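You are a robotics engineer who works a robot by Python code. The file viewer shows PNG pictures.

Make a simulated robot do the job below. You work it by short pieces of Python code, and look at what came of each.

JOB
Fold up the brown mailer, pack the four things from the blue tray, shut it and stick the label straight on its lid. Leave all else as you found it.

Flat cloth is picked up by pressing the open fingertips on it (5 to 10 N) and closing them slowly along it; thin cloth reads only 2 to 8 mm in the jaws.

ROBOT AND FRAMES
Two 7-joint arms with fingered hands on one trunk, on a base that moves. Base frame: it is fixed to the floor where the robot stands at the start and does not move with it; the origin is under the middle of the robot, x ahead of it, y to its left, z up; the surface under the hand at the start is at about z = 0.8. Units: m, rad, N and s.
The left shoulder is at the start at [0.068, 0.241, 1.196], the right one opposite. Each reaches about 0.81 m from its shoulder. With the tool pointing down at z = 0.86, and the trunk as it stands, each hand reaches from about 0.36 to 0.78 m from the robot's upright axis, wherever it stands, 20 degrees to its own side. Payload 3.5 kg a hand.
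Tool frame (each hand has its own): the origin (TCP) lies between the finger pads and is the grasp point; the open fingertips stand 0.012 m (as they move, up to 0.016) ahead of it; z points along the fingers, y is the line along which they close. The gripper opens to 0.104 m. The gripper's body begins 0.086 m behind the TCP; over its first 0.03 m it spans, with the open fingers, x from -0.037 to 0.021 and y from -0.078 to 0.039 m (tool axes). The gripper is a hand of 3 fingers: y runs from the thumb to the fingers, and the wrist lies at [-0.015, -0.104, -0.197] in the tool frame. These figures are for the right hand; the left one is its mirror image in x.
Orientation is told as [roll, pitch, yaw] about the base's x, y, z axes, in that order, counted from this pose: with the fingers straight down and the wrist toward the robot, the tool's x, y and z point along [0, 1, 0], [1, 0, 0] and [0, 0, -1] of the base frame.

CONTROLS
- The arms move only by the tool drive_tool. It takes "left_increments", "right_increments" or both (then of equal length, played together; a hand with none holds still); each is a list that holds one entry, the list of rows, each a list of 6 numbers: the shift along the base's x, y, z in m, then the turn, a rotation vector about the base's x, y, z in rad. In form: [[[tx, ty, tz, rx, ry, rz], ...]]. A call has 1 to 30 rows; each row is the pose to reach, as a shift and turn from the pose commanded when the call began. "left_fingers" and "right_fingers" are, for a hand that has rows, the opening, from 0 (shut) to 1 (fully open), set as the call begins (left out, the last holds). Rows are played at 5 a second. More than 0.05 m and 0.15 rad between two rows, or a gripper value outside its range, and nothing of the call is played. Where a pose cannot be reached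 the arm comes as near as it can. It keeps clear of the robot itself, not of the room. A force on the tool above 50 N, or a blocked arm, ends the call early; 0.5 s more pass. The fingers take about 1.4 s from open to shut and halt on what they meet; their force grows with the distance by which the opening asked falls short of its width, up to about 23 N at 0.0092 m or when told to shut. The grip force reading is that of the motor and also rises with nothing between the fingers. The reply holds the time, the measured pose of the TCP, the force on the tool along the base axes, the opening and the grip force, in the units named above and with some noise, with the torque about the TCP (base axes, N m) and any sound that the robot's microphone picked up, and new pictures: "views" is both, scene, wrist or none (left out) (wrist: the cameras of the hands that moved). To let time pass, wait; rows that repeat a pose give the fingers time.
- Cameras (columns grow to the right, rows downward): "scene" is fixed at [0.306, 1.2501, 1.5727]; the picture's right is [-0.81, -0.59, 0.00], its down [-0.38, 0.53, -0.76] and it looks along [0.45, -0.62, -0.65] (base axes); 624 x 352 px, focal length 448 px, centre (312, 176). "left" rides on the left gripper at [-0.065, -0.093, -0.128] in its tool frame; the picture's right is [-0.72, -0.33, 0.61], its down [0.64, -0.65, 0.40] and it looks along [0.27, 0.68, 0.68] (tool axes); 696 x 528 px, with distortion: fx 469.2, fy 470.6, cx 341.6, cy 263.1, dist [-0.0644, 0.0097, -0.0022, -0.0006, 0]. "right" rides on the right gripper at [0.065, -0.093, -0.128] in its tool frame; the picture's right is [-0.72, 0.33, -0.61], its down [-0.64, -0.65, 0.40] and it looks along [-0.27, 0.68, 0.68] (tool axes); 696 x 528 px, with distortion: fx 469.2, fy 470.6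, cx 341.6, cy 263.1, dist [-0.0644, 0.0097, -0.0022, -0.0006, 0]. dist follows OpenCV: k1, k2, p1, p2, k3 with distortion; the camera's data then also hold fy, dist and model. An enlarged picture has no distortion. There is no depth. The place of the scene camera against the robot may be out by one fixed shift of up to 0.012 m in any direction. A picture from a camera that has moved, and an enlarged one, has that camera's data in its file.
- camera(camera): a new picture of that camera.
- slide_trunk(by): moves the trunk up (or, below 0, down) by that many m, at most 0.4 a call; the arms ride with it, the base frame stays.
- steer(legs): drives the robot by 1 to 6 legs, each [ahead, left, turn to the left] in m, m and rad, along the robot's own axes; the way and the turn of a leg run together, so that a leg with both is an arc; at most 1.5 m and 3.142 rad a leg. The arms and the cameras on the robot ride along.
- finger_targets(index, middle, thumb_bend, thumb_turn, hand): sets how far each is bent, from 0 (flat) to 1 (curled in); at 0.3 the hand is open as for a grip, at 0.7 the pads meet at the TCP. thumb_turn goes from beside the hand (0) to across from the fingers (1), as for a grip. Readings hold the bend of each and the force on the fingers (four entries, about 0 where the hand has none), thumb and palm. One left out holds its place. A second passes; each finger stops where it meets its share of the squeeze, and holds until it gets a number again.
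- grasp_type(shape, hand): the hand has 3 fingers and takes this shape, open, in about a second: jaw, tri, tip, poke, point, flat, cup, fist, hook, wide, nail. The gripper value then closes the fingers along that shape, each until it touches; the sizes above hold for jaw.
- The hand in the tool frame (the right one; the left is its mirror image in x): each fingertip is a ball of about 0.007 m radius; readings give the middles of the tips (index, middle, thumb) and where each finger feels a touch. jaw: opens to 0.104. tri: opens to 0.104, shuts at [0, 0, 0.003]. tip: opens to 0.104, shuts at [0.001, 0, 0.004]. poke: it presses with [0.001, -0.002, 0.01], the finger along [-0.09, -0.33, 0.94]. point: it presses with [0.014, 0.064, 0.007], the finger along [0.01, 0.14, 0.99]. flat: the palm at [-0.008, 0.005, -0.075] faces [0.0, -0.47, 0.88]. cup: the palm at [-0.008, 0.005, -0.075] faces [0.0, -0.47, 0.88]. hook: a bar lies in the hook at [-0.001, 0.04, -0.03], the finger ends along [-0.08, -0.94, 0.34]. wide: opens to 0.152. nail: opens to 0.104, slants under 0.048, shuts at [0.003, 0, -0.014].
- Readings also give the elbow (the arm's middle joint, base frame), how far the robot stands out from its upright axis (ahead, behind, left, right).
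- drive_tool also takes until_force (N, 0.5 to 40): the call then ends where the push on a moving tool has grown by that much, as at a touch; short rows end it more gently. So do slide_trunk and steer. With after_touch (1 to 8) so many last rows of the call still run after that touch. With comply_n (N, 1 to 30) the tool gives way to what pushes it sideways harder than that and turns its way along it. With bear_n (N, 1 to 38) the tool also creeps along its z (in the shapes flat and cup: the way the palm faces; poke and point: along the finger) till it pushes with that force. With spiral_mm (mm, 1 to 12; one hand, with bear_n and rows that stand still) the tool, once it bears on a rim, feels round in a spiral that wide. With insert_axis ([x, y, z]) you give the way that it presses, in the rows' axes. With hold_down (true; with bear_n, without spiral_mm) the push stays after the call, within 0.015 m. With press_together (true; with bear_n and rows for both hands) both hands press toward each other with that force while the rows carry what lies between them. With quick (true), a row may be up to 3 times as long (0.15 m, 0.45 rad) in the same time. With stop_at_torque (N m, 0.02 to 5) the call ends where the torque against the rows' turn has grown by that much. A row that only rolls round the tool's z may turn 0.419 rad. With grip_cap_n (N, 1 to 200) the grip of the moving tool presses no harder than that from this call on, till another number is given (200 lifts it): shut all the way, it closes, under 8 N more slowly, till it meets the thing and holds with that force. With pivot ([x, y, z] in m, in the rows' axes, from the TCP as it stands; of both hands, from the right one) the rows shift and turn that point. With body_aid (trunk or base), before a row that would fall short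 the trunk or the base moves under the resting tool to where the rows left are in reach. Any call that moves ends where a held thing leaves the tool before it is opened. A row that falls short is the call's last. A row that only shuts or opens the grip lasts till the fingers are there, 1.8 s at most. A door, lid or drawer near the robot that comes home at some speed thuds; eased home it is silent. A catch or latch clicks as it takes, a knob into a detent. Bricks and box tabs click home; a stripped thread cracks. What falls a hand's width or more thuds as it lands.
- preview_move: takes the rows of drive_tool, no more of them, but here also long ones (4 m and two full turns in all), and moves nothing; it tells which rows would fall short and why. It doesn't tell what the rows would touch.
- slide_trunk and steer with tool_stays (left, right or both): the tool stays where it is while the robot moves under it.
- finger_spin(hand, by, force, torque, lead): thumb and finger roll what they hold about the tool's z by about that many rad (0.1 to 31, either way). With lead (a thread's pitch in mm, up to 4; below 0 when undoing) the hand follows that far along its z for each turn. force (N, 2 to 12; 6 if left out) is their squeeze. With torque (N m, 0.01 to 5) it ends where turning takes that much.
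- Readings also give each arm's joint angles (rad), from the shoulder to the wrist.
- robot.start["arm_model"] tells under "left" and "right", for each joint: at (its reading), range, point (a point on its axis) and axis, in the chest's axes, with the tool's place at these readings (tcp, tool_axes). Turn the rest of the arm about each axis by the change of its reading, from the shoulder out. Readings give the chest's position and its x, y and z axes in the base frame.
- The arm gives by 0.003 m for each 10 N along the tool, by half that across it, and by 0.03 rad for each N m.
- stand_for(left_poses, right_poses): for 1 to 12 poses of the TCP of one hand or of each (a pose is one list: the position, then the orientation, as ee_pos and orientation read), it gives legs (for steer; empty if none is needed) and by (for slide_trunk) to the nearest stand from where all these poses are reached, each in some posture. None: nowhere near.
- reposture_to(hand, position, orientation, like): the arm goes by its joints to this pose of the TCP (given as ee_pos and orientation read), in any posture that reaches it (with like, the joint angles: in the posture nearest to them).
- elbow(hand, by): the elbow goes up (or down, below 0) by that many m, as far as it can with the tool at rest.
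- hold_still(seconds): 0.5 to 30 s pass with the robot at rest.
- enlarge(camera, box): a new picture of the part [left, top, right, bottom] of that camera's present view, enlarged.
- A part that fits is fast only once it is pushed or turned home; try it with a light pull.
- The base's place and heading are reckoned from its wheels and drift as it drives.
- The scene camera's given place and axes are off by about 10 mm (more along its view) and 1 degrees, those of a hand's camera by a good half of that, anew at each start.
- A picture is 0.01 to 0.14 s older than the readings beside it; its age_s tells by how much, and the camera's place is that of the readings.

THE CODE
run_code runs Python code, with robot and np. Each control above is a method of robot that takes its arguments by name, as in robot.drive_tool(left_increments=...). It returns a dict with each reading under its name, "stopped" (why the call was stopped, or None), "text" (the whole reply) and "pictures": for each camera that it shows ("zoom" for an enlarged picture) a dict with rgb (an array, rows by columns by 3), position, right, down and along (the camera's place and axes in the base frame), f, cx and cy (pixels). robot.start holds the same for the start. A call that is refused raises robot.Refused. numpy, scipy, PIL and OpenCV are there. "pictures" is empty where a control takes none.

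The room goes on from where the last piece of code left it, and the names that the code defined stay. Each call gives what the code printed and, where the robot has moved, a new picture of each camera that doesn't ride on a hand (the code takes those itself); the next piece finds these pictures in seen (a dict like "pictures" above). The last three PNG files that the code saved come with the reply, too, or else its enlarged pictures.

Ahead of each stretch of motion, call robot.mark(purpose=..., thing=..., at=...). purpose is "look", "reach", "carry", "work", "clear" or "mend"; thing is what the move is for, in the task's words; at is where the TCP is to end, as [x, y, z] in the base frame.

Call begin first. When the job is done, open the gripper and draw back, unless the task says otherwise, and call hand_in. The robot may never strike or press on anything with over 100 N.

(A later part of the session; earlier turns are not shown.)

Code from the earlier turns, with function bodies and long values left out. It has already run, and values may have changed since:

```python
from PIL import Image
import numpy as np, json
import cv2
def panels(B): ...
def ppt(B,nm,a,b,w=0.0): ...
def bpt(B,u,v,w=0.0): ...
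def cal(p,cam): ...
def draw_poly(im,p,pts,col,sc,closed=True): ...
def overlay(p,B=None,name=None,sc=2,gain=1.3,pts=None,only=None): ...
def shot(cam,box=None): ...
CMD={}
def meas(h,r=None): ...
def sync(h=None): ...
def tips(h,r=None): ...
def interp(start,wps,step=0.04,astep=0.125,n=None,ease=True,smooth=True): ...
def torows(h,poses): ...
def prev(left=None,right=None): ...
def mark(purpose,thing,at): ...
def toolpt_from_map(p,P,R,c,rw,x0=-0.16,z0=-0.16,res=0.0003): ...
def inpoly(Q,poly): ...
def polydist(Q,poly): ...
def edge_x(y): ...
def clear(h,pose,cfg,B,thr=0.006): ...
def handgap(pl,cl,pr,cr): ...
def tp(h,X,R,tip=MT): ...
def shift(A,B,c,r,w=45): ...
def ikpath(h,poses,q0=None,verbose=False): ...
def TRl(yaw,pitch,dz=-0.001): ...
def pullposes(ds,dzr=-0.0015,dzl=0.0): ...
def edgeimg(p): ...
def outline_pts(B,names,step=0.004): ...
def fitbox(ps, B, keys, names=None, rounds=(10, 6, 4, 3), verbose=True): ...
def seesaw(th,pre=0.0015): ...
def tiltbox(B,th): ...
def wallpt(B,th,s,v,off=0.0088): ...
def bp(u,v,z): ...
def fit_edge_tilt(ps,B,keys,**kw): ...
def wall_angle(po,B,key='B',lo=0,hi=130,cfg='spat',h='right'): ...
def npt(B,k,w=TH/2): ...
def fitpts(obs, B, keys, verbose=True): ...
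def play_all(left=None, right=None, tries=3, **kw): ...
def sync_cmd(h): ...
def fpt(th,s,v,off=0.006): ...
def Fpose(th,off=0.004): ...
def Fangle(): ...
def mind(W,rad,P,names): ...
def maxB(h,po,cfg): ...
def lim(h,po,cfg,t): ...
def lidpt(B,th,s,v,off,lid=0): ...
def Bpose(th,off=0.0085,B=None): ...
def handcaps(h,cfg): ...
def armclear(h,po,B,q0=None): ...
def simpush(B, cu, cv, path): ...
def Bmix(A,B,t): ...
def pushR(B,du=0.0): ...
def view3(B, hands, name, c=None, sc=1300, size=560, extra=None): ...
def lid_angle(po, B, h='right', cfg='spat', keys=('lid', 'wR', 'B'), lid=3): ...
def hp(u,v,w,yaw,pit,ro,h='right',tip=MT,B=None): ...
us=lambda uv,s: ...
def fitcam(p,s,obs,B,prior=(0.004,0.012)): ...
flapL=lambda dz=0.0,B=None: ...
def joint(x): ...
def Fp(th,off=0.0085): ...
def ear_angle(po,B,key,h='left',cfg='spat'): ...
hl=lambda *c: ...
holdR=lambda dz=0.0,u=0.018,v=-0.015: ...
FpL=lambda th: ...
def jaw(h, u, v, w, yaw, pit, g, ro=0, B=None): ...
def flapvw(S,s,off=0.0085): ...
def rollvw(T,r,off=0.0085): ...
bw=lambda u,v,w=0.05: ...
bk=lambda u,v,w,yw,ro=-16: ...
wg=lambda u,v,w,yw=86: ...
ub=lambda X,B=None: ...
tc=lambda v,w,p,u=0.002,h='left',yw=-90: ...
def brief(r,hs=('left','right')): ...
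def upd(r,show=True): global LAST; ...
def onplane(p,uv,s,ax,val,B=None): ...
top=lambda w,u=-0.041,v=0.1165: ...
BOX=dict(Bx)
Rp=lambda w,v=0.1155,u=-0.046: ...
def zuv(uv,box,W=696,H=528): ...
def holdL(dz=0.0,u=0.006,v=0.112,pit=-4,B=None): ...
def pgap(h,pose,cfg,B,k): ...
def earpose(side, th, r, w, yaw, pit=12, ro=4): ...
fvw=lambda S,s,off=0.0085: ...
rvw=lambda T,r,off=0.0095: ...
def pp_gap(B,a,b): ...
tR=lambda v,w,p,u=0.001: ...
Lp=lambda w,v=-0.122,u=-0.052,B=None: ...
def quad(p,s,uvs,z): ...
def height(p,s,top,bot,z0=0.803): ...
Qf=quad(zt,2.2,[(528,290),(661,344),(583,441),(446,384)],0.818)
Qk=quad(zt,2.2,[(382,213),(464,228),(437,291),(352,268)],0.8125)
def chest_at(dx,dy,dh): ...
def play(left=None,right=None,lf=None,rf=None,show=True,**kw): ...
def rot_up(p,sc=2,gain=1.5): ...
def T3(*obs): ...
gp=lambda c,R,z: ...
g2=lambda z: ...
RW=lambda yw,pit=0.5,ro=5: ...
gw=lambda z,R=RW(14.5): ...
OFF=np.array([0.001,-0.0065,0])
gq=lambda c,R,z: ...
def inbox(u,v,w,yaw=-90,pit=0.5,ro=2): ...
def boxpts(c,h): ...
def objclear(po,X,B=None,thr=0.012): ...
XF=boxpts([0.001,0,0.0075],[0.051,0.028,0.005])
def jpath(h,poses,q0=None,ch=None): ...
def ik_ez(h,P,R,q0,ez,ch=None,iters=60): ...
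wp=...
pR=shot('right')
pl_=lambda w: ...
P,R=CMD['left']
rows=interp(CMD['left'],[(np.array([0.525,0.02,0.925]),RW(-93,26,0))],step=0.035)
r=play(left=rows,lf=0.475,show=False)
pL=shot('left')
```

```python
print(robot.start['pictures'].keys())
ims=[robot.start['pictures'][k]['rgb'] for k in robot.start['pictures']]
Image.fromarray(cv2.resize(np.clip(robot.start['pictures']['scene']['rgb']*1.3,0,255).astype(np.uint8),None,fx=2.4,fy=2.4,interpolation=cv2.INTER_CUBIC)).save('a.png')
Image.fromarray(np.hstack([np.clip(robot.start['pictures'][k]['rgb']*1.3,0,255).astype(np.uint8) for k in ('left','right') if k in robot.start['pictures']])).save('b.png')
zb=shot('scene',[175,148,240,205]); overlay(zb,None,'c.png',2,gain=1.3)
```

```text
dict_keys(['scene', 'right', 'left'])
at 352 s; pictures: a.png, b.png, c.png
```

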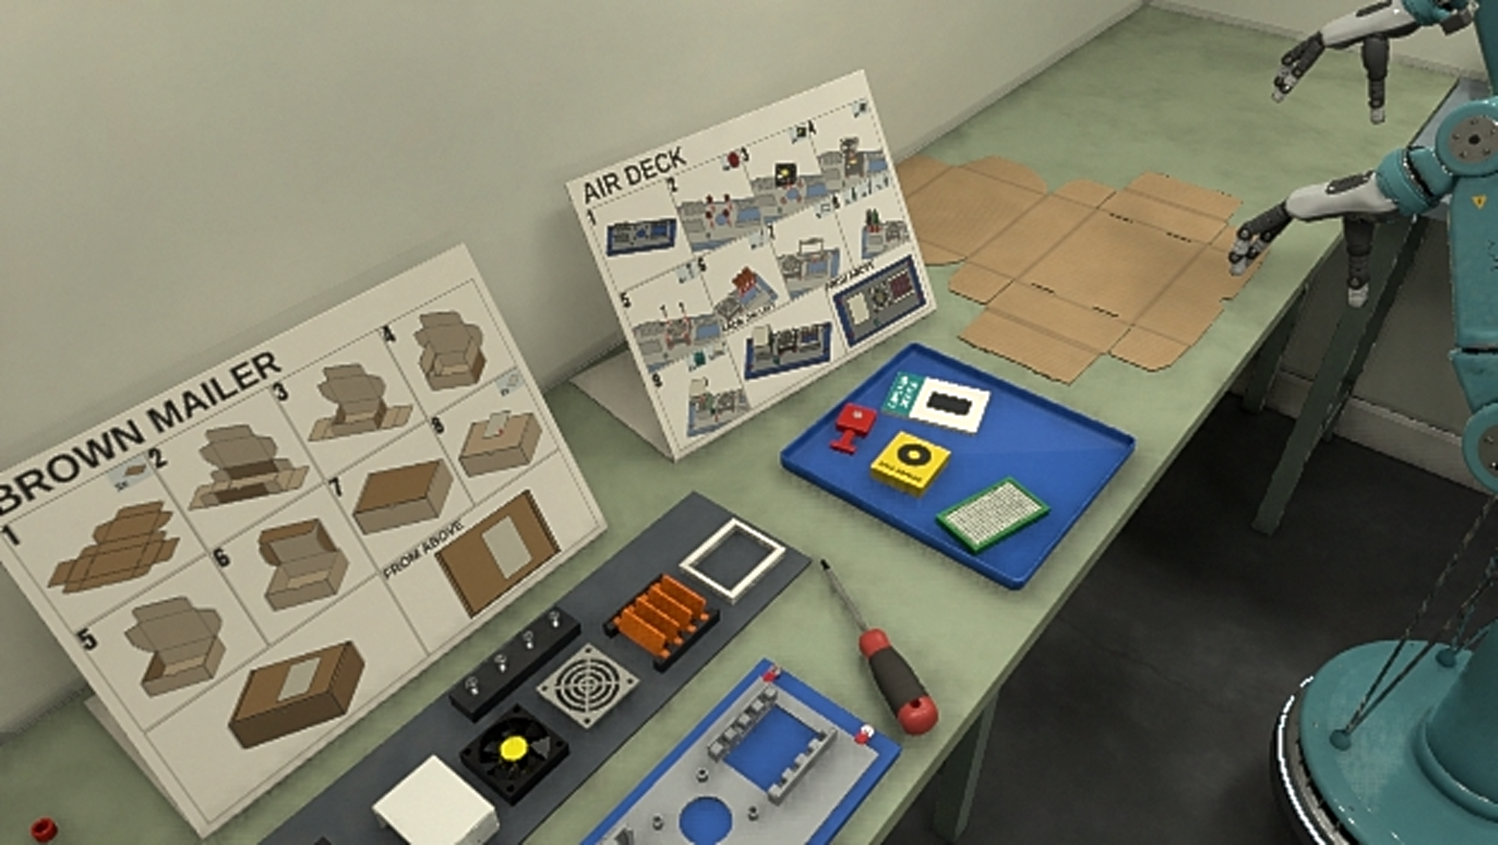

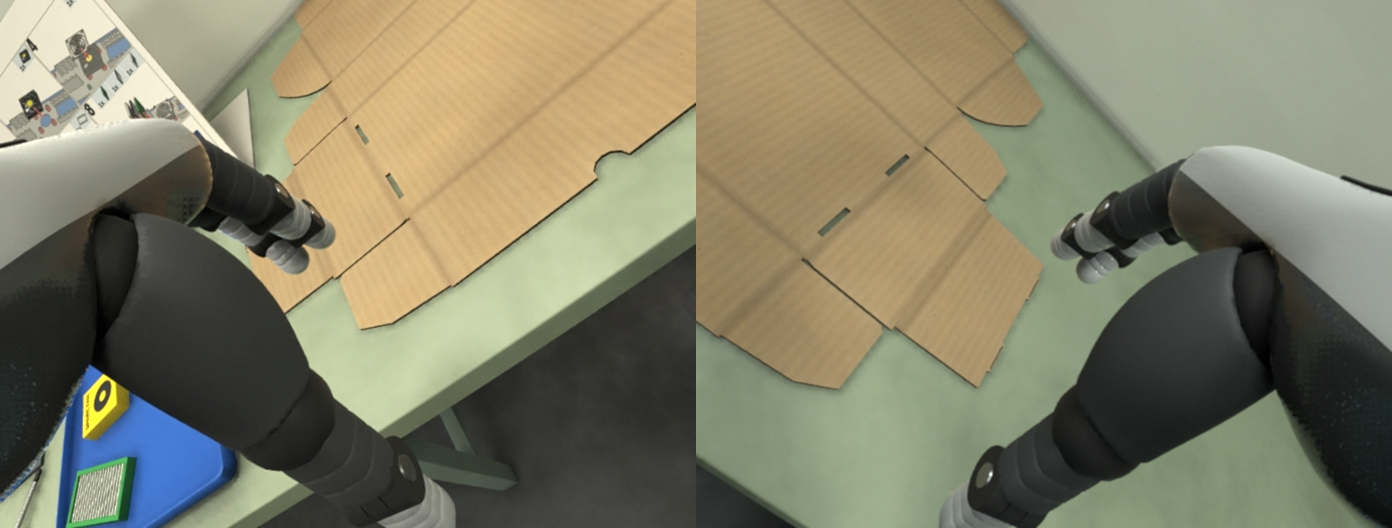

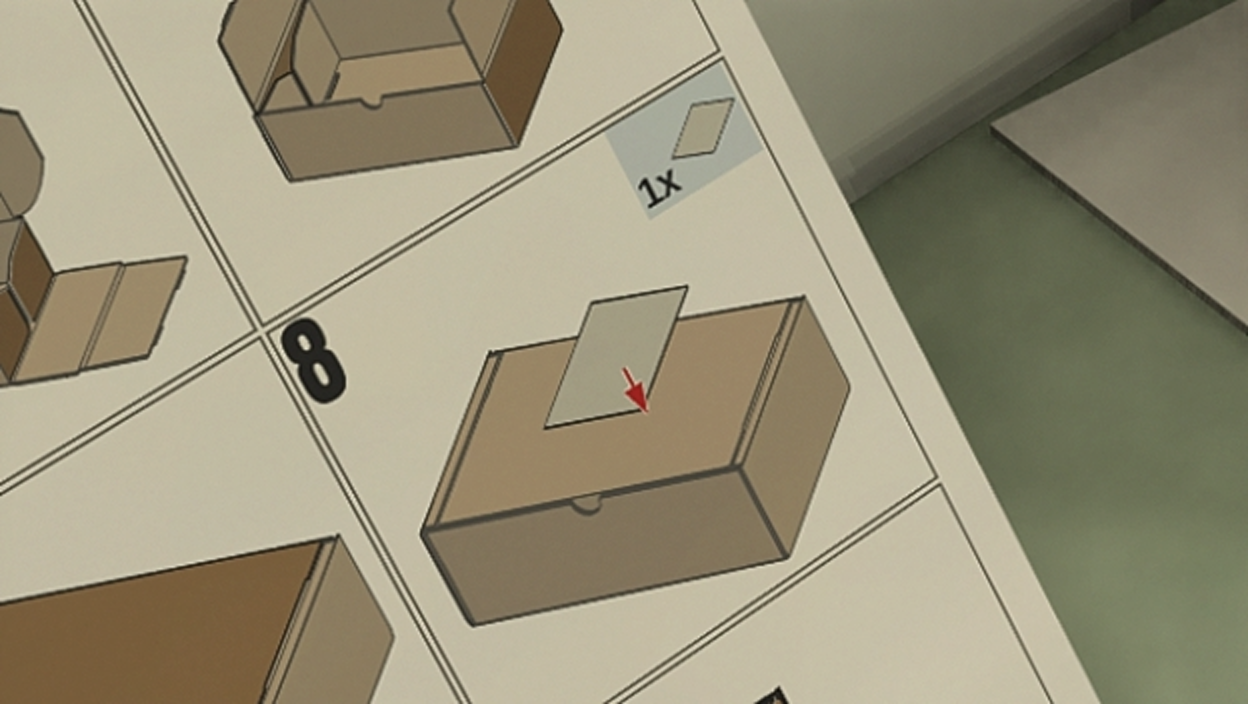

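```python
import linecache
from PIL import Image
ps=robot.camera(camera='scene')['pictures']['scene']
pl=robot.camera(camera='left')['pictures']['left']
pr=robot.camera(camera='right')['pictures']['right']
Image.fromarray(ps['rgb']).resize((1248,704),Image.LANCZOS).save('s.png')
Image.fromarray(pl['rgb']).save('l.png')
Image.fromarray(pr['rgb']).save('r.png')
print(robot.start.keys())
print(robot.start['text'][:3000])
```

```text
dict_keys(['stopped', 'text', 't', 'left_ee_pos', 'left_orientation', 'left_contact_force', 'left_wrist_torque', 'left_gripper_width', 'left_grip_force', 'left_shape', 'left_bend', 'left_finger forces', 'left_fingertips', 'left_joint angles', 'left_elbow', 'right_ee_pos', 'right_orientation', 'right_contact_force', 'right_wrist_torque', 'right_gripper_width', 'right_grip_force', 'right_shape', 'right_bend', 'right_finger forces', 'right_fingertips', 'right_joint angles', 'right_elbow', 'trunk travel left (down, up)', 'robot x, y, heading', 'stands out', 'chest position', 'chest axes', 'pictures', 'arm_model'])
t: 0.0
left_ee_pos: [0.4188, 0.1157, 0.9387]
left_orientation: [0.0, -0.001, 0.0]
left_contact_force: [0.4, -0.2, 0.4]
left_wrist_torque: [0.0, 0.02, 0.01]
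left_gripper_width: 0.1036
left_grip_force: 0.0
left_shape: jaw
left_bend: [0.3, 0.3, 0.3, 0.97]
left_finger forces: [0.0, 0.0, 0.0, 0.0, 0.0, 0.0]
left_fingertips: [[-0.0058, 0.058, 0.0029], [0.011, 0.0588, 0.0037], [-0.0008, -0.0586, 0.0023]]
left_joint angles: [0.398, -0.031, -0.445, 2.351, -0.208, -2.007, 0.318]
left_elbow: [0.1711, 0.2196, 0.9132]
right_ee_pos: [0.4989, -0.2487, 0.9866]
right_orientation: [0.001, -0.001, 0.0]
right_contact_force: [-0.2, -0.2, 0.9]
right_wrist_torque: [-0.02, -0.03, -0.01]
right_gripper_width: 0.1037
right_grip_force: 0.1
right_shape: jaw
right_bend: [0.3, 0.3, 0.3, 0.97]
right_finger forces: [0.0, 0.0, 0.1, 0.0, 0.0, 0.0]
right_fingertips: [[0.0062, 0.0578, 0.0031], [-0.0113, 0.0588, 0.0041], [0.0007, -0.0584, 0.0017]]
right_joint angles: [0.667, 0.358, -0.145, 2.149, 0.36, -1.953, 0.333]
right_elbow: [0.2343, -0.3415, 0.9654]
trunk travel left (down, up): [-0.293, 0.461]
robot x, y, heading: [-0.0027, -0.0017, -0.006]
stands out: [0.575, 0.24, 0.299, 0.406]
chest position: [0.0484, -0.0001, 1.1995]
chest axes: [[0.9911, 0.0, -0.1332], [0.0, 1.0, 0.0], [0.1332, 0.0, 0.9911]]
at 352 s; pictures: s.png, l.png, r.png
```

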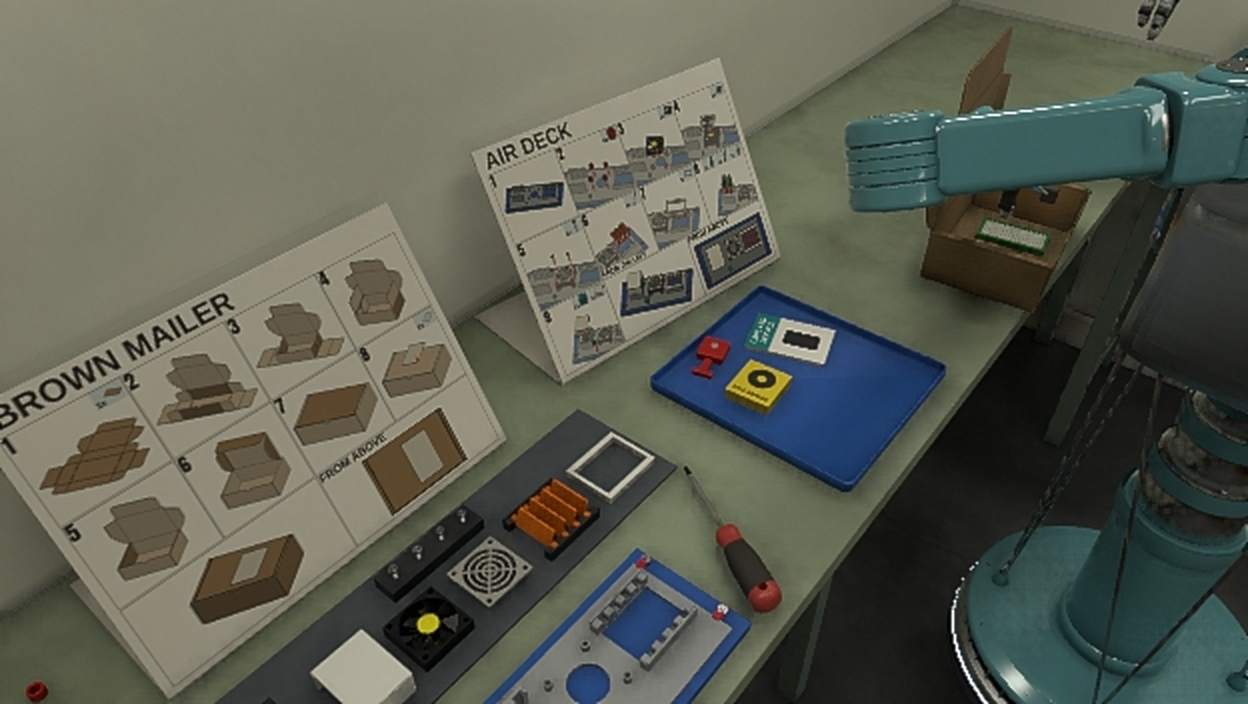

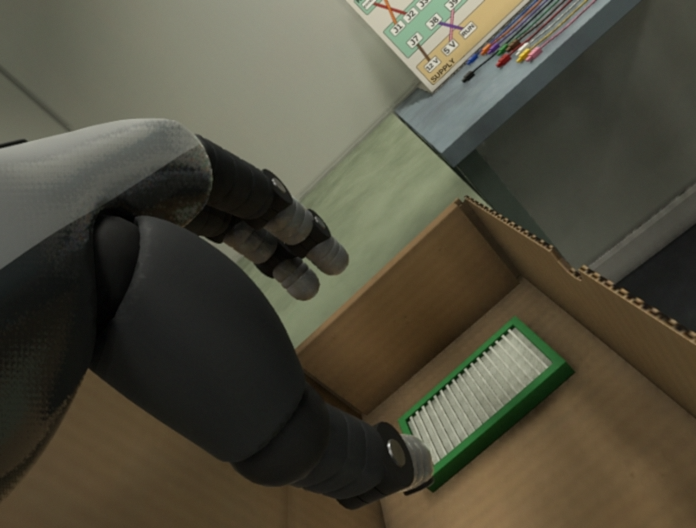

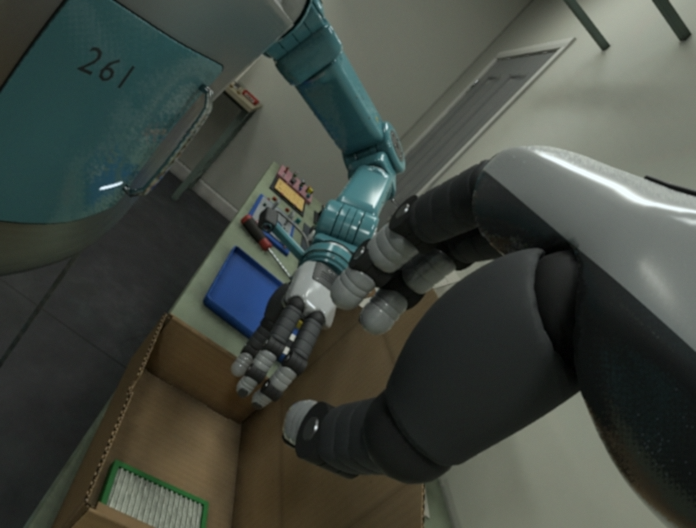

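```python
def zs(cam,box,name,gain=1.0):
    p=robot.enlarge(camera=cam,box=box)['pictures']['zoom']
    im=np.clip(p['rgb'].astype(float)*gain,0,255).astype(np.uint8)
    Image.fromarray(im).resize((im.shape[1]*3//2,im.shape[0]*3//2),Image.LANCZOS).save(name); return p
z1=zs('scene',[335,145,435,215],'z1.png',1.2)
z2=zs('scene',[165,140,255,265],'z2.png',1.3)
z3=zs('scene',[0,170,150,352],'z3.png',1.3)
print(z1['rgb'].shape,z2['rgb'].shape)
```

```text
(352, 624, 3) (352, 624, 3)
at 352 s; pictures: z1.png, z2.png, z3.png
```

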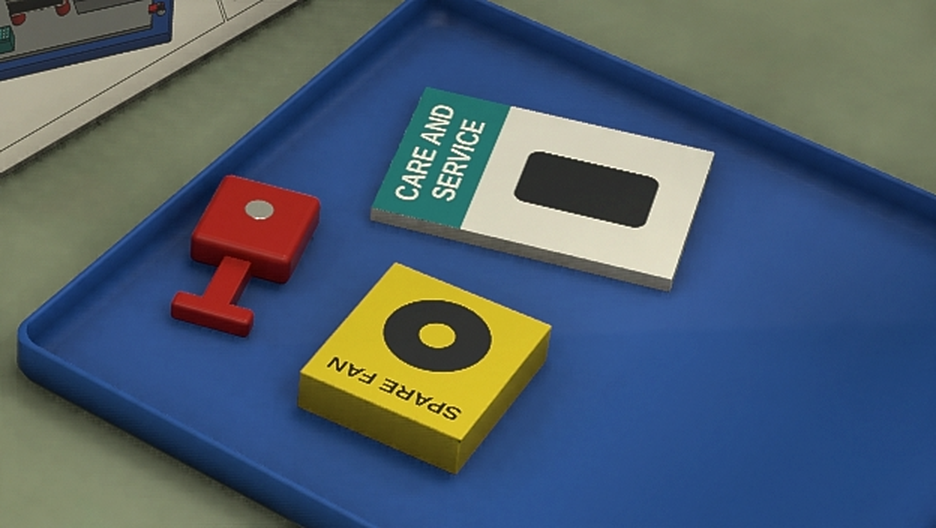

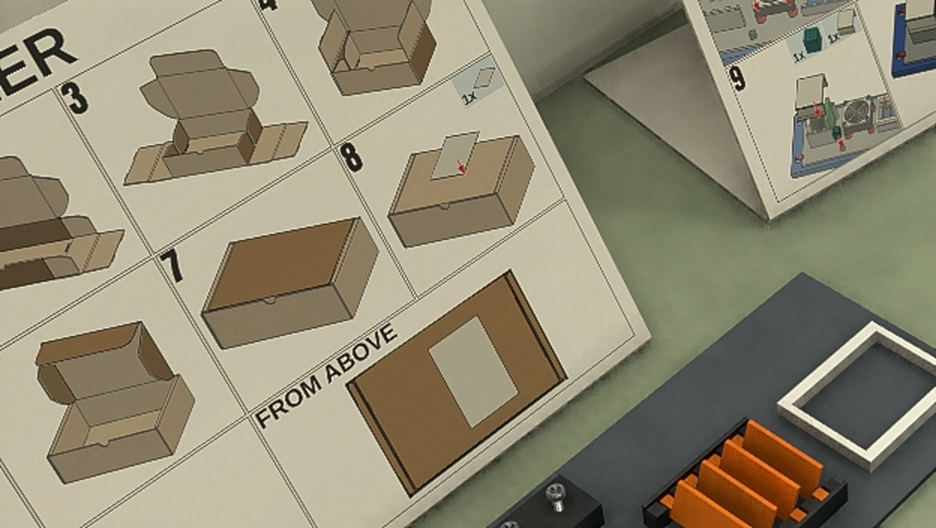

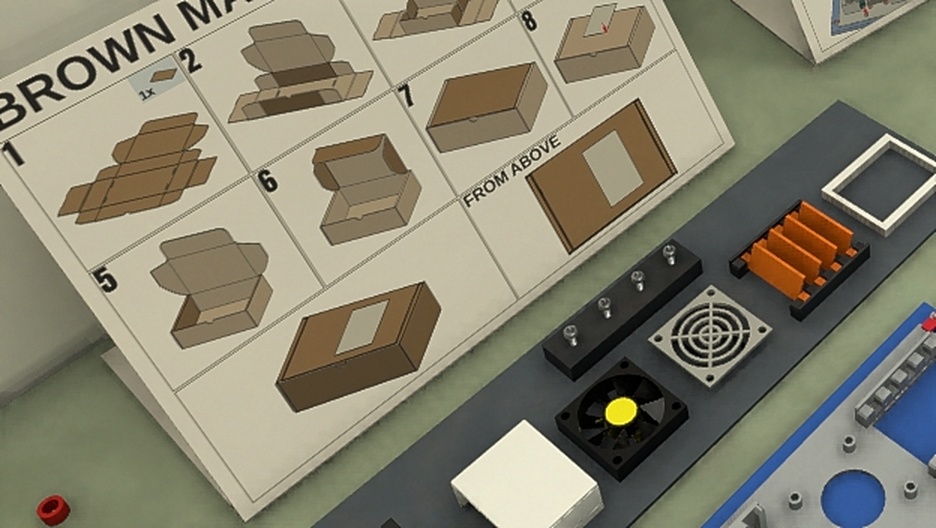

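```python
P0=robot.start['pictures']
print(P0.keys())
for k,n in (('scene','a.png'),('left','b.png'),('right','c.png')):
    if k in P0:
        im=P0[k]['rgb']; s=2 if k=='scene' else 1.5
        Image.fromarray(np.clip(im*1.25,0,255).astype(np.uint8)).resize((int(im.shape[1]*s),int(im.shape[0]*s)),Image.LANCZOS).save(n)
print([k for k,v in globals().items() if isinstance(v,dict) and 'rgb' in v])
```

```text
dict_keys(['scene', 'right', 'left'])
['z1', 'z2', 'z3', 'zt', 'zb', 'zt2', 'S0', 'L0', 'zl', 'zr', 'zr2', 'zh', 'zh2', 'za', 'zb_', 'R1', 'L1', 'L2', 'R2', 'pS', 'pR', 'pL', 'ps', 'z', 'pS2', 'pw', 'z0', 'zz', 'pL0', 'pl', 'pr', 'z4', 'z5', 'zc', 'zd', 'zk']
at 352 s; pictures: a.png, b.png, c.png
```

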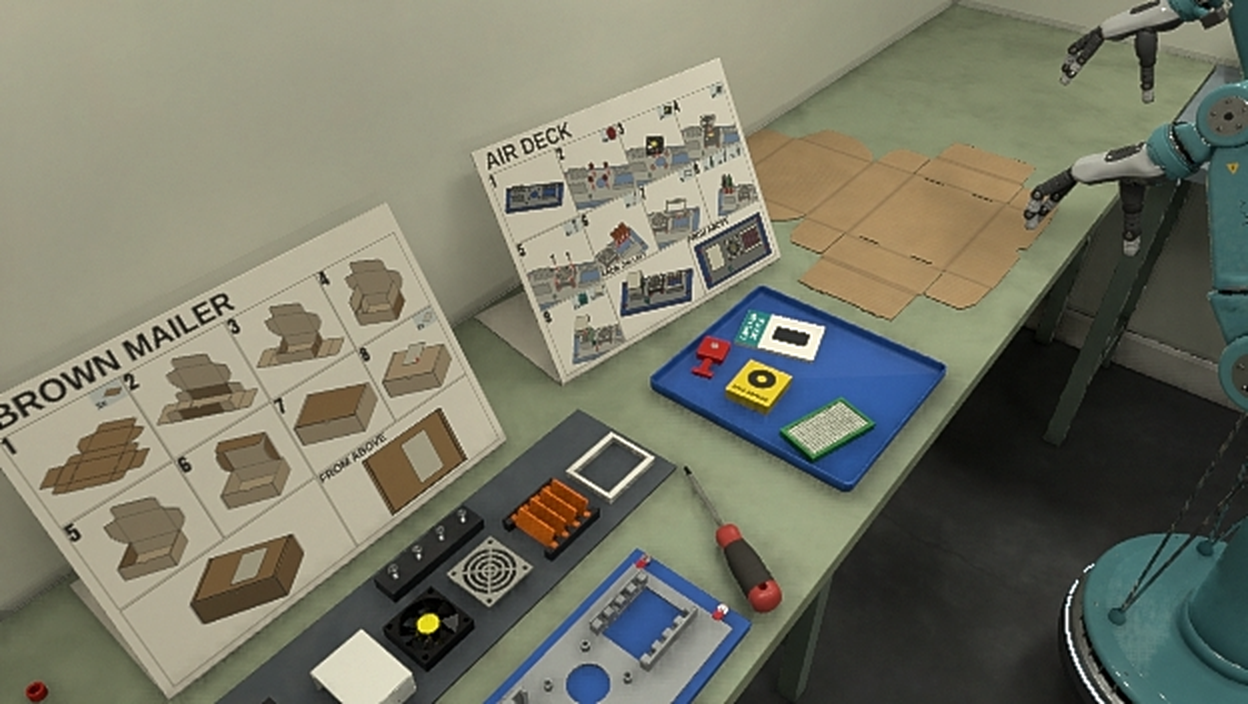

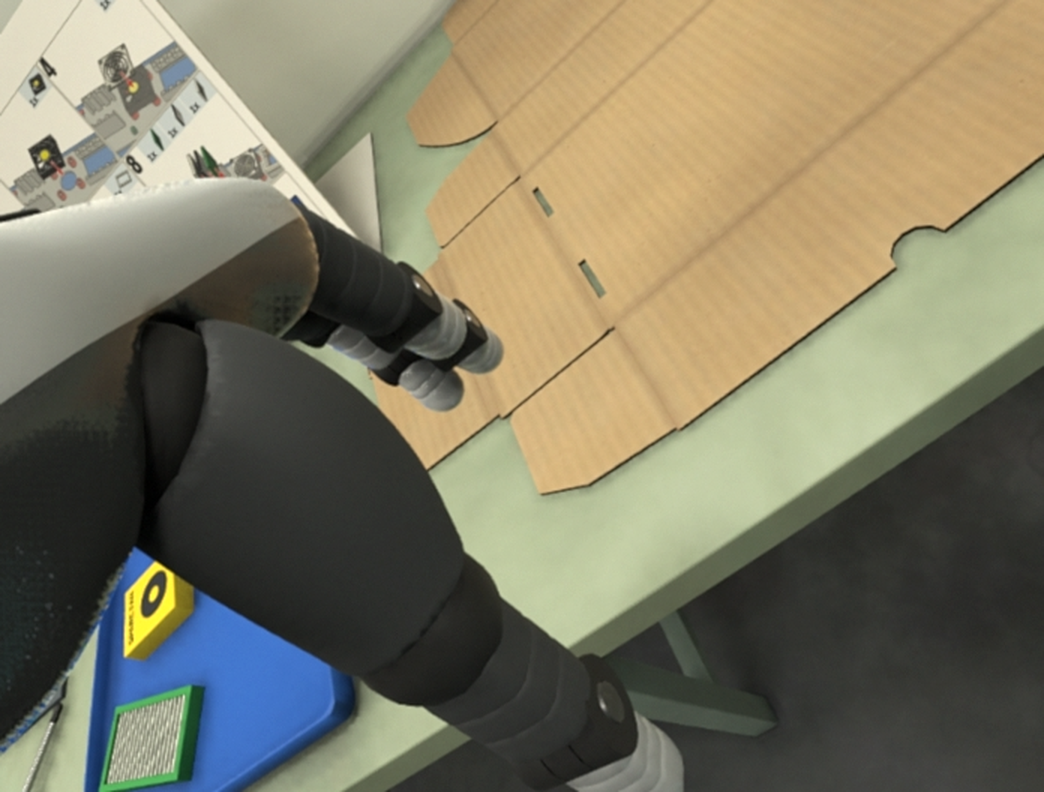

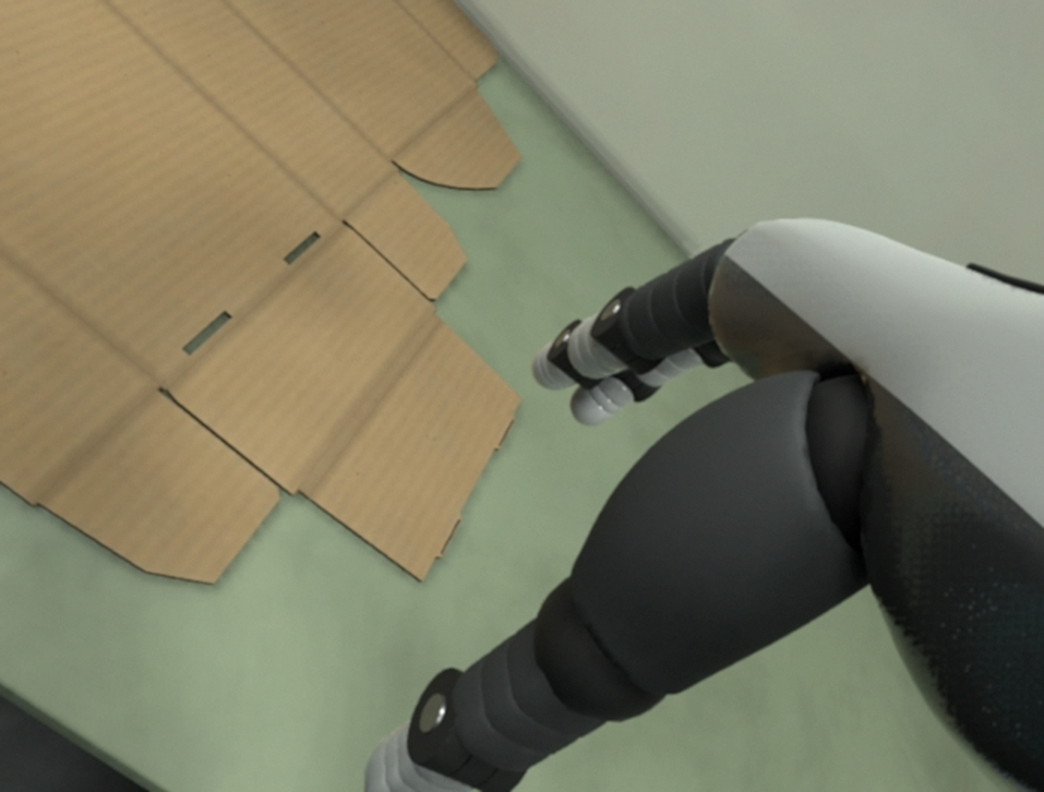

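```python
import os,glob
print(sorted(glob.glob('*.png')))
names=['zc','zd','z4','z5','zz','z0','zk','za','zb_']
ims=[]
for n in names:
    im=globals()[n]['rgb']; im=cv2.resize(im,(520,int(520*im.shape[0]/im.shape[1])))
    c=np.zeros((400,520,3),np.uint8); c[:min(400,im.shape[0])]=im[:400]; cv2.putText(c,n,(5,25),0,0.9,(255,0,255),2); ims.append(c)
Image.fromarray(np.vstack([np.hstack(ims[i*3:i*3+3]) for i in range(3)])).save('a.png')
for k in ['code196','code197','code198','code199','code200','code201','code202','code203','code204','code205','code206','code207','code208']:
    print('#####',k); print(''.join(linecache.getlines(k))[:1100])
```

```text
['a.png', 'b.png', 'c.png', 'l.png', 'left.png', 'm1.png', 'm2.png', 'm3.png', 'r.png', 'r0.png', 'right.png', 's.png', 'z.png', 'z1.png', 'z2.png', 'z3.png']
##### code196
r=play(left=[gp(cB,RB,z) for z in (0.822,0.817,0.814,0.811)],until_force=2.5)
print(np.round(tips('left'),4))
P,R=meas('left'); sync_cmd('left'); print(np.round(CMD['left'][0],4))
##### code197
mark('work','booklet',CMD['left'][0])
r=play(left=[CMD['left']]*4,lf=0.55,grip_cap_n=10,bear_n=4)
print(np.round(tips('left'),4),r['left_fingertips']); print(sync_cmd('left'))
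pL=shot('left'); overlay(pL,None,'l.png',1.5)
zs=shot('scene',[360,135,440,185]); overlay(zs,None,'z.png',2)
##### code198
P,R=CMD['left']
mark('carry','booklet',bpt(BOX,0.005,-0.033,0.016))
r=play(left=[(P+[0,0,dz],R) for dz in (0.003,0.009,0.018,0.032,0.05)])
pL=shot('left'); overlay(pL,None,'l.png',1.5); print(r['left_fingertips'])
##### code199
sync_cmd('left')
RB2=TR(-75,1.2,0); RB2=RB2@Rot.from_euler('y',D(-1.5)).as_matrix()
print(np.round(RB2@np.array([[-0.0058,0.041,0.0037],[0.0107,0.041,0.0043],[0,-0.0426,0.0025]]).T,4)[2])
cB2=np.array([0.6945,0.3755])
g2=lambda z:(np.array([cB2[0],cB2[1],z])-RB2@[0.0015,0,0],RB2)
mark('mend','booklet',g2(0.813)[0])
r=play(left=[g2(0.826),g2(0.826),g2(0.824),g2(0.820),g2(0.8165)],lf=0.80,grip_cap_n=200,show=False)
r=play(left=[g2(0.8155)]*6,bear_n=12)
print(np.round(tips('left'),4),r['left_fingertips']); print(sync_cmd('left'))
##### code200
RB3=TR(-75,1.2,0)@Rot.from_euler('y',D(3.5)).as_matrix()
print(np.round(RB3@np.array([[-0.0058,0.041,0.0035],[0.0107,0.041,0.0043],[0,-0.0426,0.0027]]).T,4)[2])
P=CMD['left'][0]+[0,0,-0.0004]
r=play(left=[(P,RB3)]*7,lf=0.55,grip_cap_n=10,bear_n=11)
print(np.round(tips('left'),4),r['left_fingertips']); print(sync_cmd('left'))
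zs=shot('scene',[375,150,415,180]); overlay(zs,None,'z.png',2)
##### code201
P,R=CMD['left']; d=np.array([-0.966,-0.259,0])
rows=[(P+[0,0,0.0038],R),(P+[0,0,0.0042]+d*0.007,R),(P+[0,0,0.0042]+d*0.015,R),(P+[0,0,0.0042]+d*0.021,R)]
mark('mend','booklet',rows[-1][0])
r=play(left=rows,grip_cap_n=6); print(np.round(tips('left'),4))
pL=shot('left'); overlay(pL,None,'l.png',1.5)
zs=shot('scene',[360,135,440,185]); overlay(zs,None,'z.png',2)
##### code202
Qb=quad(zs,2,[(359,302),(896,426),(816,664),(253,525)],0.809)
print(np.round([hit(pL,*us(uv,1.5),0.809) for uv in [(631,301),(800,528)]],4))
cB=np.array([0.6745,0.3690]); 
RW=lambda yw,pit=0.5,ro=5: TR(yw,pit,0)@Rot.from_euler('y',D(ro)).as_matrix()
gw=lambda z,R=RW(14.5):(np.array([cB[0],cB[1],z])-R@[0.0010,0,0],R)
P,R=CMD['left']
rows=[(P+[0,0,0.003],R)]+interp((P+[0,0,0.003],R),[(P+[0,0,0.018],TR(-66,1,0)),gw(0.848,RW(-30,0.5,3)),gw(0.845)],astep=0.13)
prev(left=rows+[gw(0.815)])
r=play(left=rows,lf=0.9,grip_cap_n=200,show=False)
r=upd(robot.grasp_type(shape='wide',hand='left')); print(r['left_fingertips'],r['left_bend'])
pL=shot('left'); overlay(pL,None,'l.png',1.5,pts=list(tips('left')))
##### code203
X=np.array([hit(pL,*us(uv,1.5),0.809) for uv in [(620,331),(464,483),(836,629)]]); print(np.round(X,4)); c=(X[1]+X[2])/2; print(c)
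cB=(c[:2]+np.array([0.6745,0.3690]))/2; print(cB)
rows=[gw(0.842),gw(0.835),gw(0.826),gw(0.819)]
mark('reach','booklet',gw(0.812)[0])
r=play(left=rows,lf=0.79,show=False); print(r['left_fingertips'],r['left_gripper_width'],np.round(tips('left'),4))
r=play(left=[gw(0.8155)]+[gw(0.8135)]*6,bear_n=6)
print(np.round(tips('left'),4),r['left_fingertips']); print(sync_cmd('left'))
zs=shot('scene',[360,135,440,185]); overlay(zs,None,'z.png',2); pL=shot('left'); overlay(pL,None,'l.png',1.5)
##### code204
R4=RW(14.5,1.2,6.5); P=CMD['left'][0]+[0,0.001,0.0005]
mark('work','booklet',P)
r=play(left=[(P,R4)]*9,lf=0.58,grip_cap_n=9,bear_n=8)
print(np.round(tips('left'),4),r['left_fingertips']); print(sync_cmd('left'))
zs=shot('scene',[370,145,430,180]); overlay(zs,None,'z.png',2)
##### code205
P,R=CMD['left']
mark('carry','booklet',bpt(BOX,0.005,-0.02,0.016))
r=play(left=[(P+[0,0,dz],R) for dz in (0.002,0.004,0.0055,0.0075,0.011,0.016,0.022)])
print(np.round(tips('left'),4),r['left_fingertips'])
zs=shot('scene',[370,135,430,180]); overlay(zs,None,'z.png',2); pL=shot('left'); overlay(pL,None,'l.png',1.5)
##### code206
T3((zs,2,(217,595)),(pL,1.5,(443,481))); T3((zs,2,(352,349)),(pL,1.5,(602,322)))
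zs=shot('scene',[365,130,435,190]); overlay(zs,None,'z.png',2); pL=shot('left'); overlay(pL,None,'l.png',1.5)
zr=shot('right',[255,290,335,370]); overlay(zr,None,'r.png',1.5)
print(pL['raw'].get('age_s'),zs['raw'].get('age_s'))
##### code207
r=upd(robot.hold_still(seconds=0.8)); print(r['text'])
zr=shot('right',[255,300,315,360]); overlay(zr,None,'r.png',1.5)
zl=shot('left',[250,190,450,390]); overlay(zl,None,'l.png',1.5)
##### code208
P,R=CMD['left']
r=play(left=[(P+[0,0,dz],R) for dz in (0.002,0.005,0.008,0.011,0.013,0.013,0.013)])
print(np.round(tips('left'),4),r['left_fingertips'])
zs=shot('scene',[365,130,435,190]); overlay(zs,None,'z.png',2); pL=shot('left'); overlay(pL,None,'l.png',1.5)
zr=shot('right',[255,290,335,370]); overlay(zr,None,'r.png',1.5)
at 352 s; pictures: a.png
```

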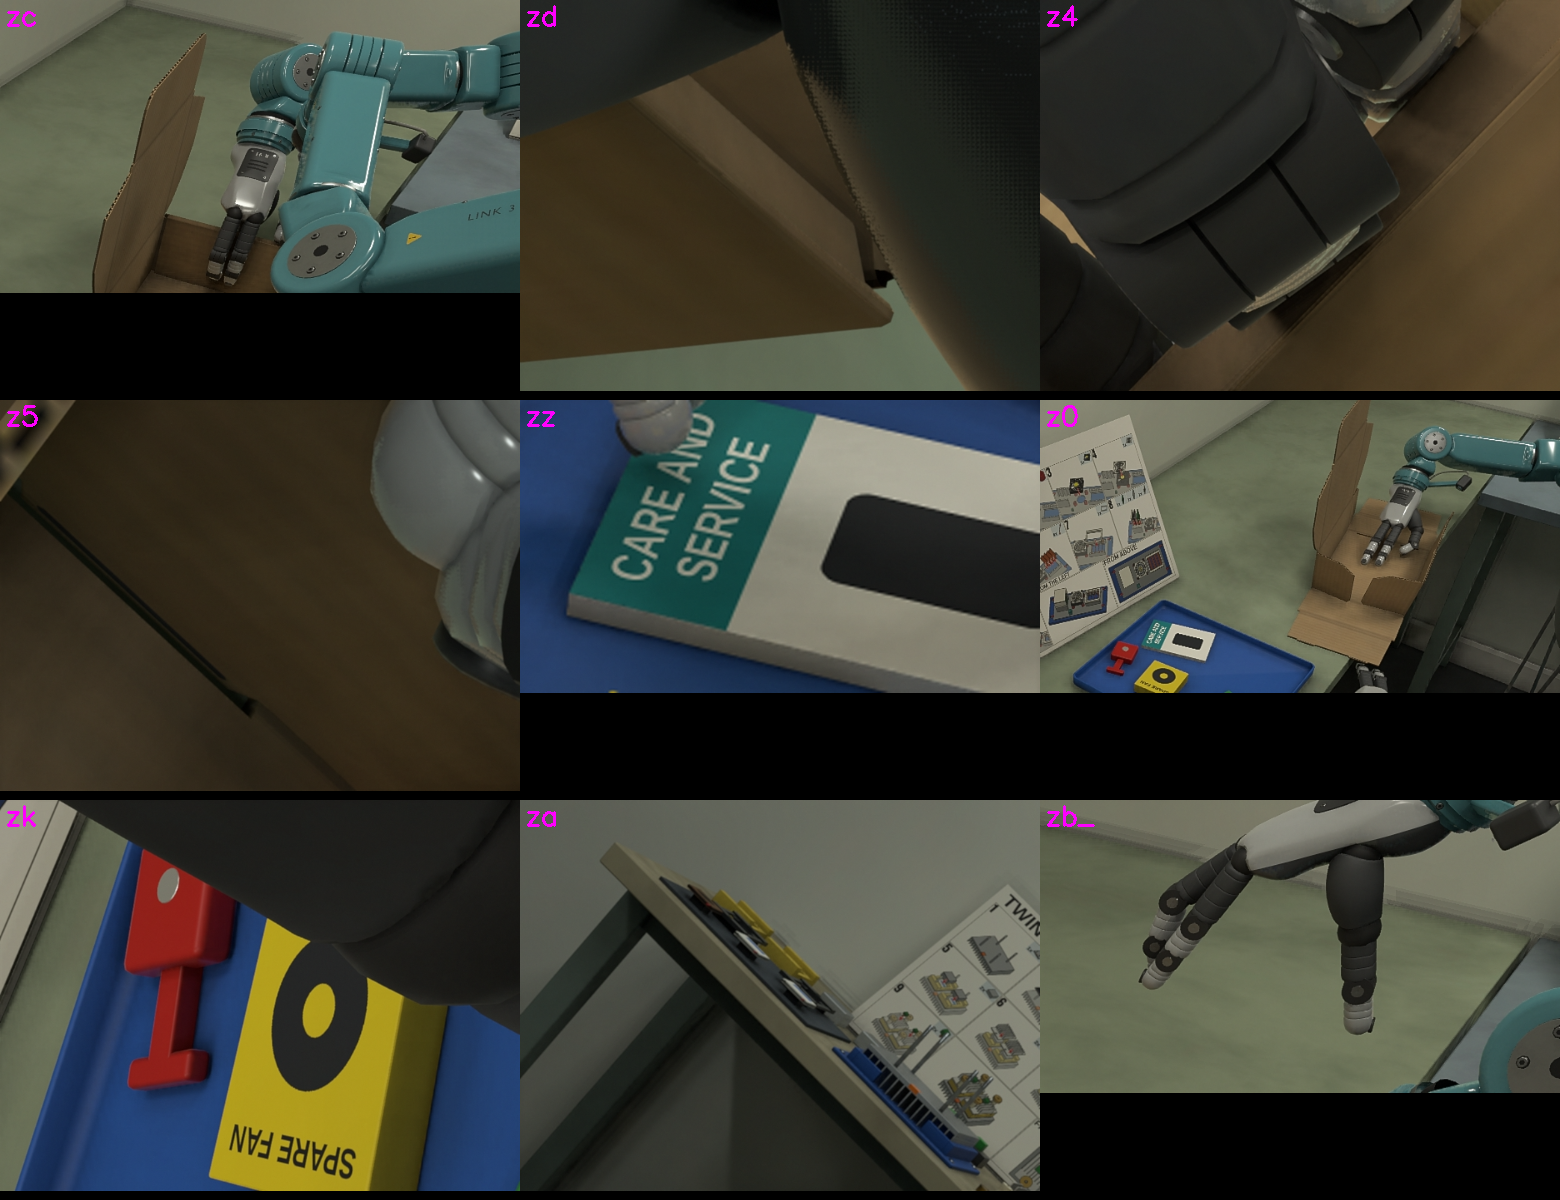

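```python
print(sync_cmd('left'))
cN=Qf.mean(0)+OFF; print(cN)
for yaw in (-87,3):
    Rg=RW(yaw,0.5,2)
    if yaw<-40: wp=[(np.array([0.535,0.16,0.928]),RW(-88,20,1)),(np.array([0.60,0.33,0.905]),RW(-87,9,2)),gq(cN+[-0.006,-0.012,0],Rg,0.862),gq(cN,Rg,0.835)]
    else: wp=[(np.array([0.535,0.16,0.928]),RW(-85,20,1)),(np.array([0.60,0.33,0.905]),RW(-55,9,2)),gq(cN+[-0.006,-0.012,0],RW(-5,0.5,2),0.862),gq(cN,Rg,0.835)]
    rows=interp(CMD['left'],wp,step=0.042); print(yaw,len(rows)); jpath('left',rows[1::3]+[gq(cN,Rg,0.817)]); prev(left=rows+[gq(cN,Rg,0.817)])
for v in (0.02,0.03,0.04):
    for u in (-0.03,-0.015):
        for g in (0.62,0.70):
            print(u,v,g,clear('left',inbox(u,v,0.016,-88),g,BOX,0.012),armclear('left',inbox(u,v,0.016,-88),BOX))
```

```text
[-0.0005 -0.0013 -0.0005]
[0.6648 0.4828 0.818 ]
-87 14
[0.528 0.081 0.927] [ 1.66  1.2  -2.08  2.38  0.89 -0.17  0.26] 0.0 0.13 elbow [0.53 0.51 1.18] d 0.268
[0.542 0.196 0.927] [ 2.97  1.34 -2.57  2.51  0.69  0.11  0.56] 0.4255 0.0 elbow [0.46 0.56 1.27] d 0.235
[0.589 0.304 0.91 ] [ 2.45  1.98 -2.51  2.14 -1.22  1.01  2.04] 0.0 0.05 elbow [0.35 0.59 1.11] d 0.330
[0.635 0.418 0.887] [ 2.26  1.86 -2.36  1.75 -1.04  1.13  1.69] 0.0 0.21 elbow [0.37 0.6  1.14] d 0.416
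[0.664 0.483 0.835] [ 1.92  1.62 -2.36  1.39 -0.69  1.02  1.29] 0.0 0.21 elbow [0.43 0.58 1.18] d 0.483
[0.664 0.483 0.817] [ 1.68  1.57 -2.21  1.35 -0.59  0.97  1.2 ] 0.0 0.36 elbow [0.44 0.58 1.18] d 0.489
every row is in reach
left fingertips at the last pose, as now bent (base frame): [[0.659, 0.44, 0.813], [0.676, 0.441, 0.814], [0.661, 0.527, 0.814]]
3 18
[0.528 0.082 0.927] [ 1.59  1.22 -2.01  2.4   0.84 -0.2   0.31] 0.0 0.11 elbow [0.53 0.52 1.17] d 0.265
[0.543 0.198 0.926] [ 1.76  1.69 -2.15  2.47  1.54 -0.33 -0.48] 0.0 0.04 elbow [0.41 0.59 1.18] d 0.246
[0.59  0.307 0.91 ] [ 1.68  1.94 -2.02  2.36  1.57 -0.43 -0.48] 0.0 0.16 elbow [0.33 0.61 1.19] d 0.275
[0.62  0.38  0.895] [ 1.61  2.   -1.97  2.27  1.29 -0.42 -0.05] 0.0 0.25 elbow [0.32 0.61 1.19] d 0.298
[0.644 0.436 0.881] [ 1.68  2.01 -2.03  2.19  0.95 -0.53  0.46] 0.0 0.32 elbow [0.31 0.61 1.18] d 0.316
[0.662 0.477 0.849] [ 1.78  1.93 -2.17  2.1   0.63 -0.68  0.99] 0.0 0.39 elbow [0.34 0.61 1.17] d 0.338
[0.665 0.482 0.817] [ 1.71  1.83 -2.25  2.03  0.43 -0.63  1.28] 0.0 0.32 elbow [0.36 0.6  1.18] d 0.355
every row is in reach
left fingertips at the last pose, as now bent (base frame): [[0.707, 0.478, 0.813], [0.706, 0.495, 0.814], [0.62, 0.48, 0.814]]
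-0.03 0.02 0.62 ['base/middle2+ 4', 'TABLE/middle2 7'] ('err 0.000 m 0.33', (np.float64(0.042), 'wL'), array([0.58, 0.38, 1.06]))
-0.03 0.02 0.7 ['base/middle2+ 4', 'TABLE/middle2 7'] ('err 0.000 m 0.33', (np.float64(0.042), 'wL'), array([0.58, 0.38, 1.06]))
-0.015 0.02 0.62 ['base/middle2+ 4', 'TABLE/middle2 7'] ('err 0.000 m 0.36', (np.float64(0.032), 'wL'), array([0.58, 0.38, 1.07]))
-0.015 0.02 0.7 ['base/middle2+ 4', 'TABLE/middle2 7'] ('err 0.000 m 0.36', (np.float64(0.032), 'wL'), array([0.58, 0.38, 1.07]))
-0.03 0.03 0.62 ['base/middle2+ 4', 'TABLE/middle2 7'] ('err 0.000 m 0.30', (np.float64(0.045), 'wL'), array([0.57, 0.39, 1.07]))
-0.03 0.03 0.7 ['base/middle2+ 4', 'TABLE/middle2 7'] ('err 0.000 m 0.30', (np.float64(0.045), 'wL'), array([0.57, 0.39, 1.07]))
-0.015 0.03 0.62 ['base/middle2+ 4', 'TABLE/middle2 7'] ('err 0.000 m 0.34', (np.float64(0.035), 'wL'), array([0.58, 0.39, 1.08]))
-0.015 0.03 0.7 ['base/middle2+ 4', 'TABLE/middle2 7'] ('err 0.000 m 0.34', (np.float64(0.035), 'wL'), array([0.58, 0.39, 1.08]))
-0.03 0.04 0.62 ['base/middle2+ 4', 'TABLE/middle2 7'] ('err 0.000 m 0.28', (np.float64(0.049), 'wL'), array([0.57, 0.4 , 1.07]))
-0.03 0.04 0.7 ['base/middle2+ 4', 'TABLE/middle2 7'] ('err 0.000 m 0.28', (np.float64(0.049), 'wL'), array([0.57, 0.4 , 1.07]))
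-0.015 0.04 0.62 ['base/middle2+ 4', 'TABLE/middle2 7'] ('err 0.000 m 0.32', (np.float64(0.037), 'wL'), array([0.57, 0.4 , 1.08]))
-0.015 0.04 0.7 ['base/middle2+ 4', 'TABLE/middle2 7'] ('err 0.000 m 0.32', (np.float64(0.037), 'wL'), array([0.57, 0.4 , 1.08]))
at 352 s; pictures: scene
```

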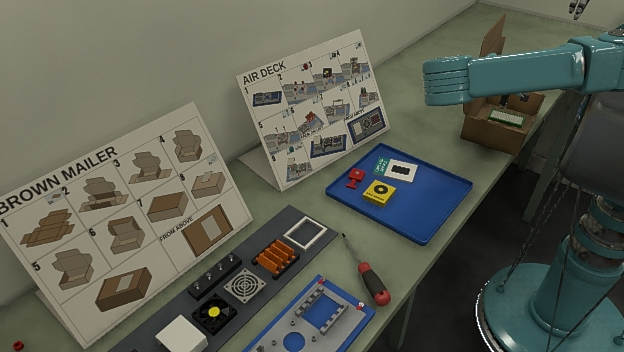

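```python
RN=RW(3,0.5,2); cN=Qf.mean(0)+OFF+[-0.001,0,0]
wp=[inbox(0.005,0.115,0.112,-87,17),(np.array([0.542,0.20,0.900]),RW(-83,14,2)),(np.array([0.585,0.29,0.884]),RW(-70,9,2)),(np.array([0.622,0.39,0.868]),RW(-38,4,2)),gq(cN+[-0.004,-0.012,0],RW(-3,0.5,2),0.852),gq(cN,RN,0.836)]
rows=interp(CMD['left'],wp,step=0.042); print(len(rows)); jpath('left',rows[1::2]); print([c for po in rows for c in clear('left',po,0.70,BOX,0.012)]); print([armclear('left',po,BOX)[1] for po in rows[:6]])
prev(left=rows)
```

```text
20
[0.526 0.078 0.917] [ 1.43  1.18 -1.84  2.42  0.7  -0.35  0.44] 0.0 0.09 elbow [0.53 0.51 1.15] d 0.259
[0.532 0.152 0.907] [ 1.51  1.44 -1.96  2.47  0.97 -0.33  0.08] 0.0 0.04 elbow [0.47 0.56 1.17] d 0.246
[0.55  0.224 0.896] [ 1.5   1.67 -1.96  2.4   1.56 -0.34 -0.58] 0.0 0.11 elbow [0.41 0.59 1.19] d 0.264
[0.585 0.289 0.884] [ 1.45  1.79 -1.9   2.29  1.73 -0.37 -0.72] 0.0 0.22 elbow [0.38 0.6  1.2 ] d 0.292
[0.602 0.334 0.877] [ 1.37  1.86 -1.85  2.25  1.58 -0.3  -0.48] 0.0 0.26 elbow [0.36 0.6  1.21] d 0.302
[0.615 0.371 0.871] [ 1.35  1.9  -1.85  2.24  1.21 -0.28  0.  ] 0.0 0.28 elbow [0.35 0.6  1.21] d 0.306
[0.628 0.405 0.866] [ 1.46  1.93 -1.94  2.21  0.92 -0.36  0.4 ] 0.0 0.3 elbow [0.34 0.61 1.21] d 0.312
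[0.643 0.434 0.862] [ 1.55  1.93 -2.    2.18  0.75 -0.47  0.7 ] 0.0 0.34 elbow [0.33 0.61 1.2 ] d 0.321
[0.656 0.461 0.855] [ 1.59  1.91 -2.03  2.13  0.64 -0.59  0.97] 0.0 0.38 elbow [0.34 0.61 1.19] d 0.331
[0.664 0.482 0.836] [ 1.58  1.85 -2.08  2.08  0.5  -0.65  1.24] 0.0 0.44 elbow [0.36 0.6  1.19] d 0.345
[]
[(np.float64(0.045), 'wL'), (np.float64(0.071), 'wL'), (np.float64(0.096), 'wL'), (np.float64(0.119), 'wL'), (np.float64(0.143), 'wL'), (np.float64(0.167), 'wL')]
every row is in reach
left fingertips at the last pose, as now bent (base frame): [[0.706, 0.478, 0.832], [0.705, 0.495, 0.833], [0.619, 0.48, 0.833]]
at 352 s; pictures: scene
```

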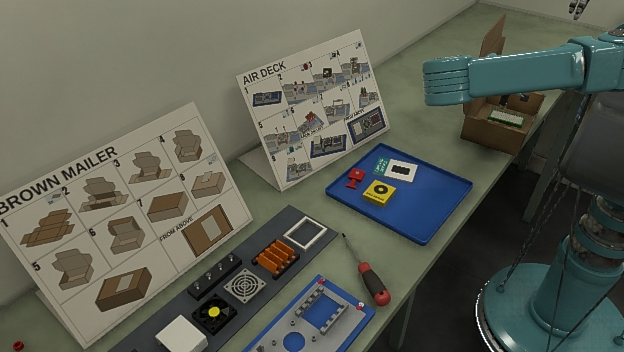

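```python
mark('reach','spare fan box',gq(cN,RN,0.817)[0])
r=play(left=rows,grip_cap_n=200); print(r['left_joint angles'],r['left_elbow']); print(np.round(tips('left'),4))
pL=shot('left'); overlay(pL,None,'l.png',1.5,pts=list(Qf+OFF)+list(Qk+OFF))
zs=shot('scene',[335,145,435,215]); overlay(zs,None,'z.png',2,pts=list(tips('left')-OFF))
```

```text
t 356.1 stopped: None []
  left [0.6636, 0.4815, 0.8346] [ 1.8 -0.4  3. ] F [1.0, 0.2, -0.2] T [-0.01, 0.03, -0.02] w 0.0716 g 0.1 ff [0.0, 0.0, 0.0, 0.1, 0.0, 0.0]
  right [0.4619, -0.2056, 1.0997] [  0.3 -32.1  87.6] F [-0.1, -0.2, 0.0] T [-0.02, 0.02, 0.03] w 0.0437 g 0.1 ff [0.1, 0.1, 0.0, 0.1, 0.1, 0.1]
[1.981, 1.953, -2.361, 2.066, 0.59, -0.724, 1.004] [0.3345, 0.6006, 1.1551]
[[0.706  0.4774 0.831 ]
 [0.7056 0.4947 0.8309]
 [0.6199 0.4785 0.8314]]
at 356 s; pictures: scene, l.png, z.png
```

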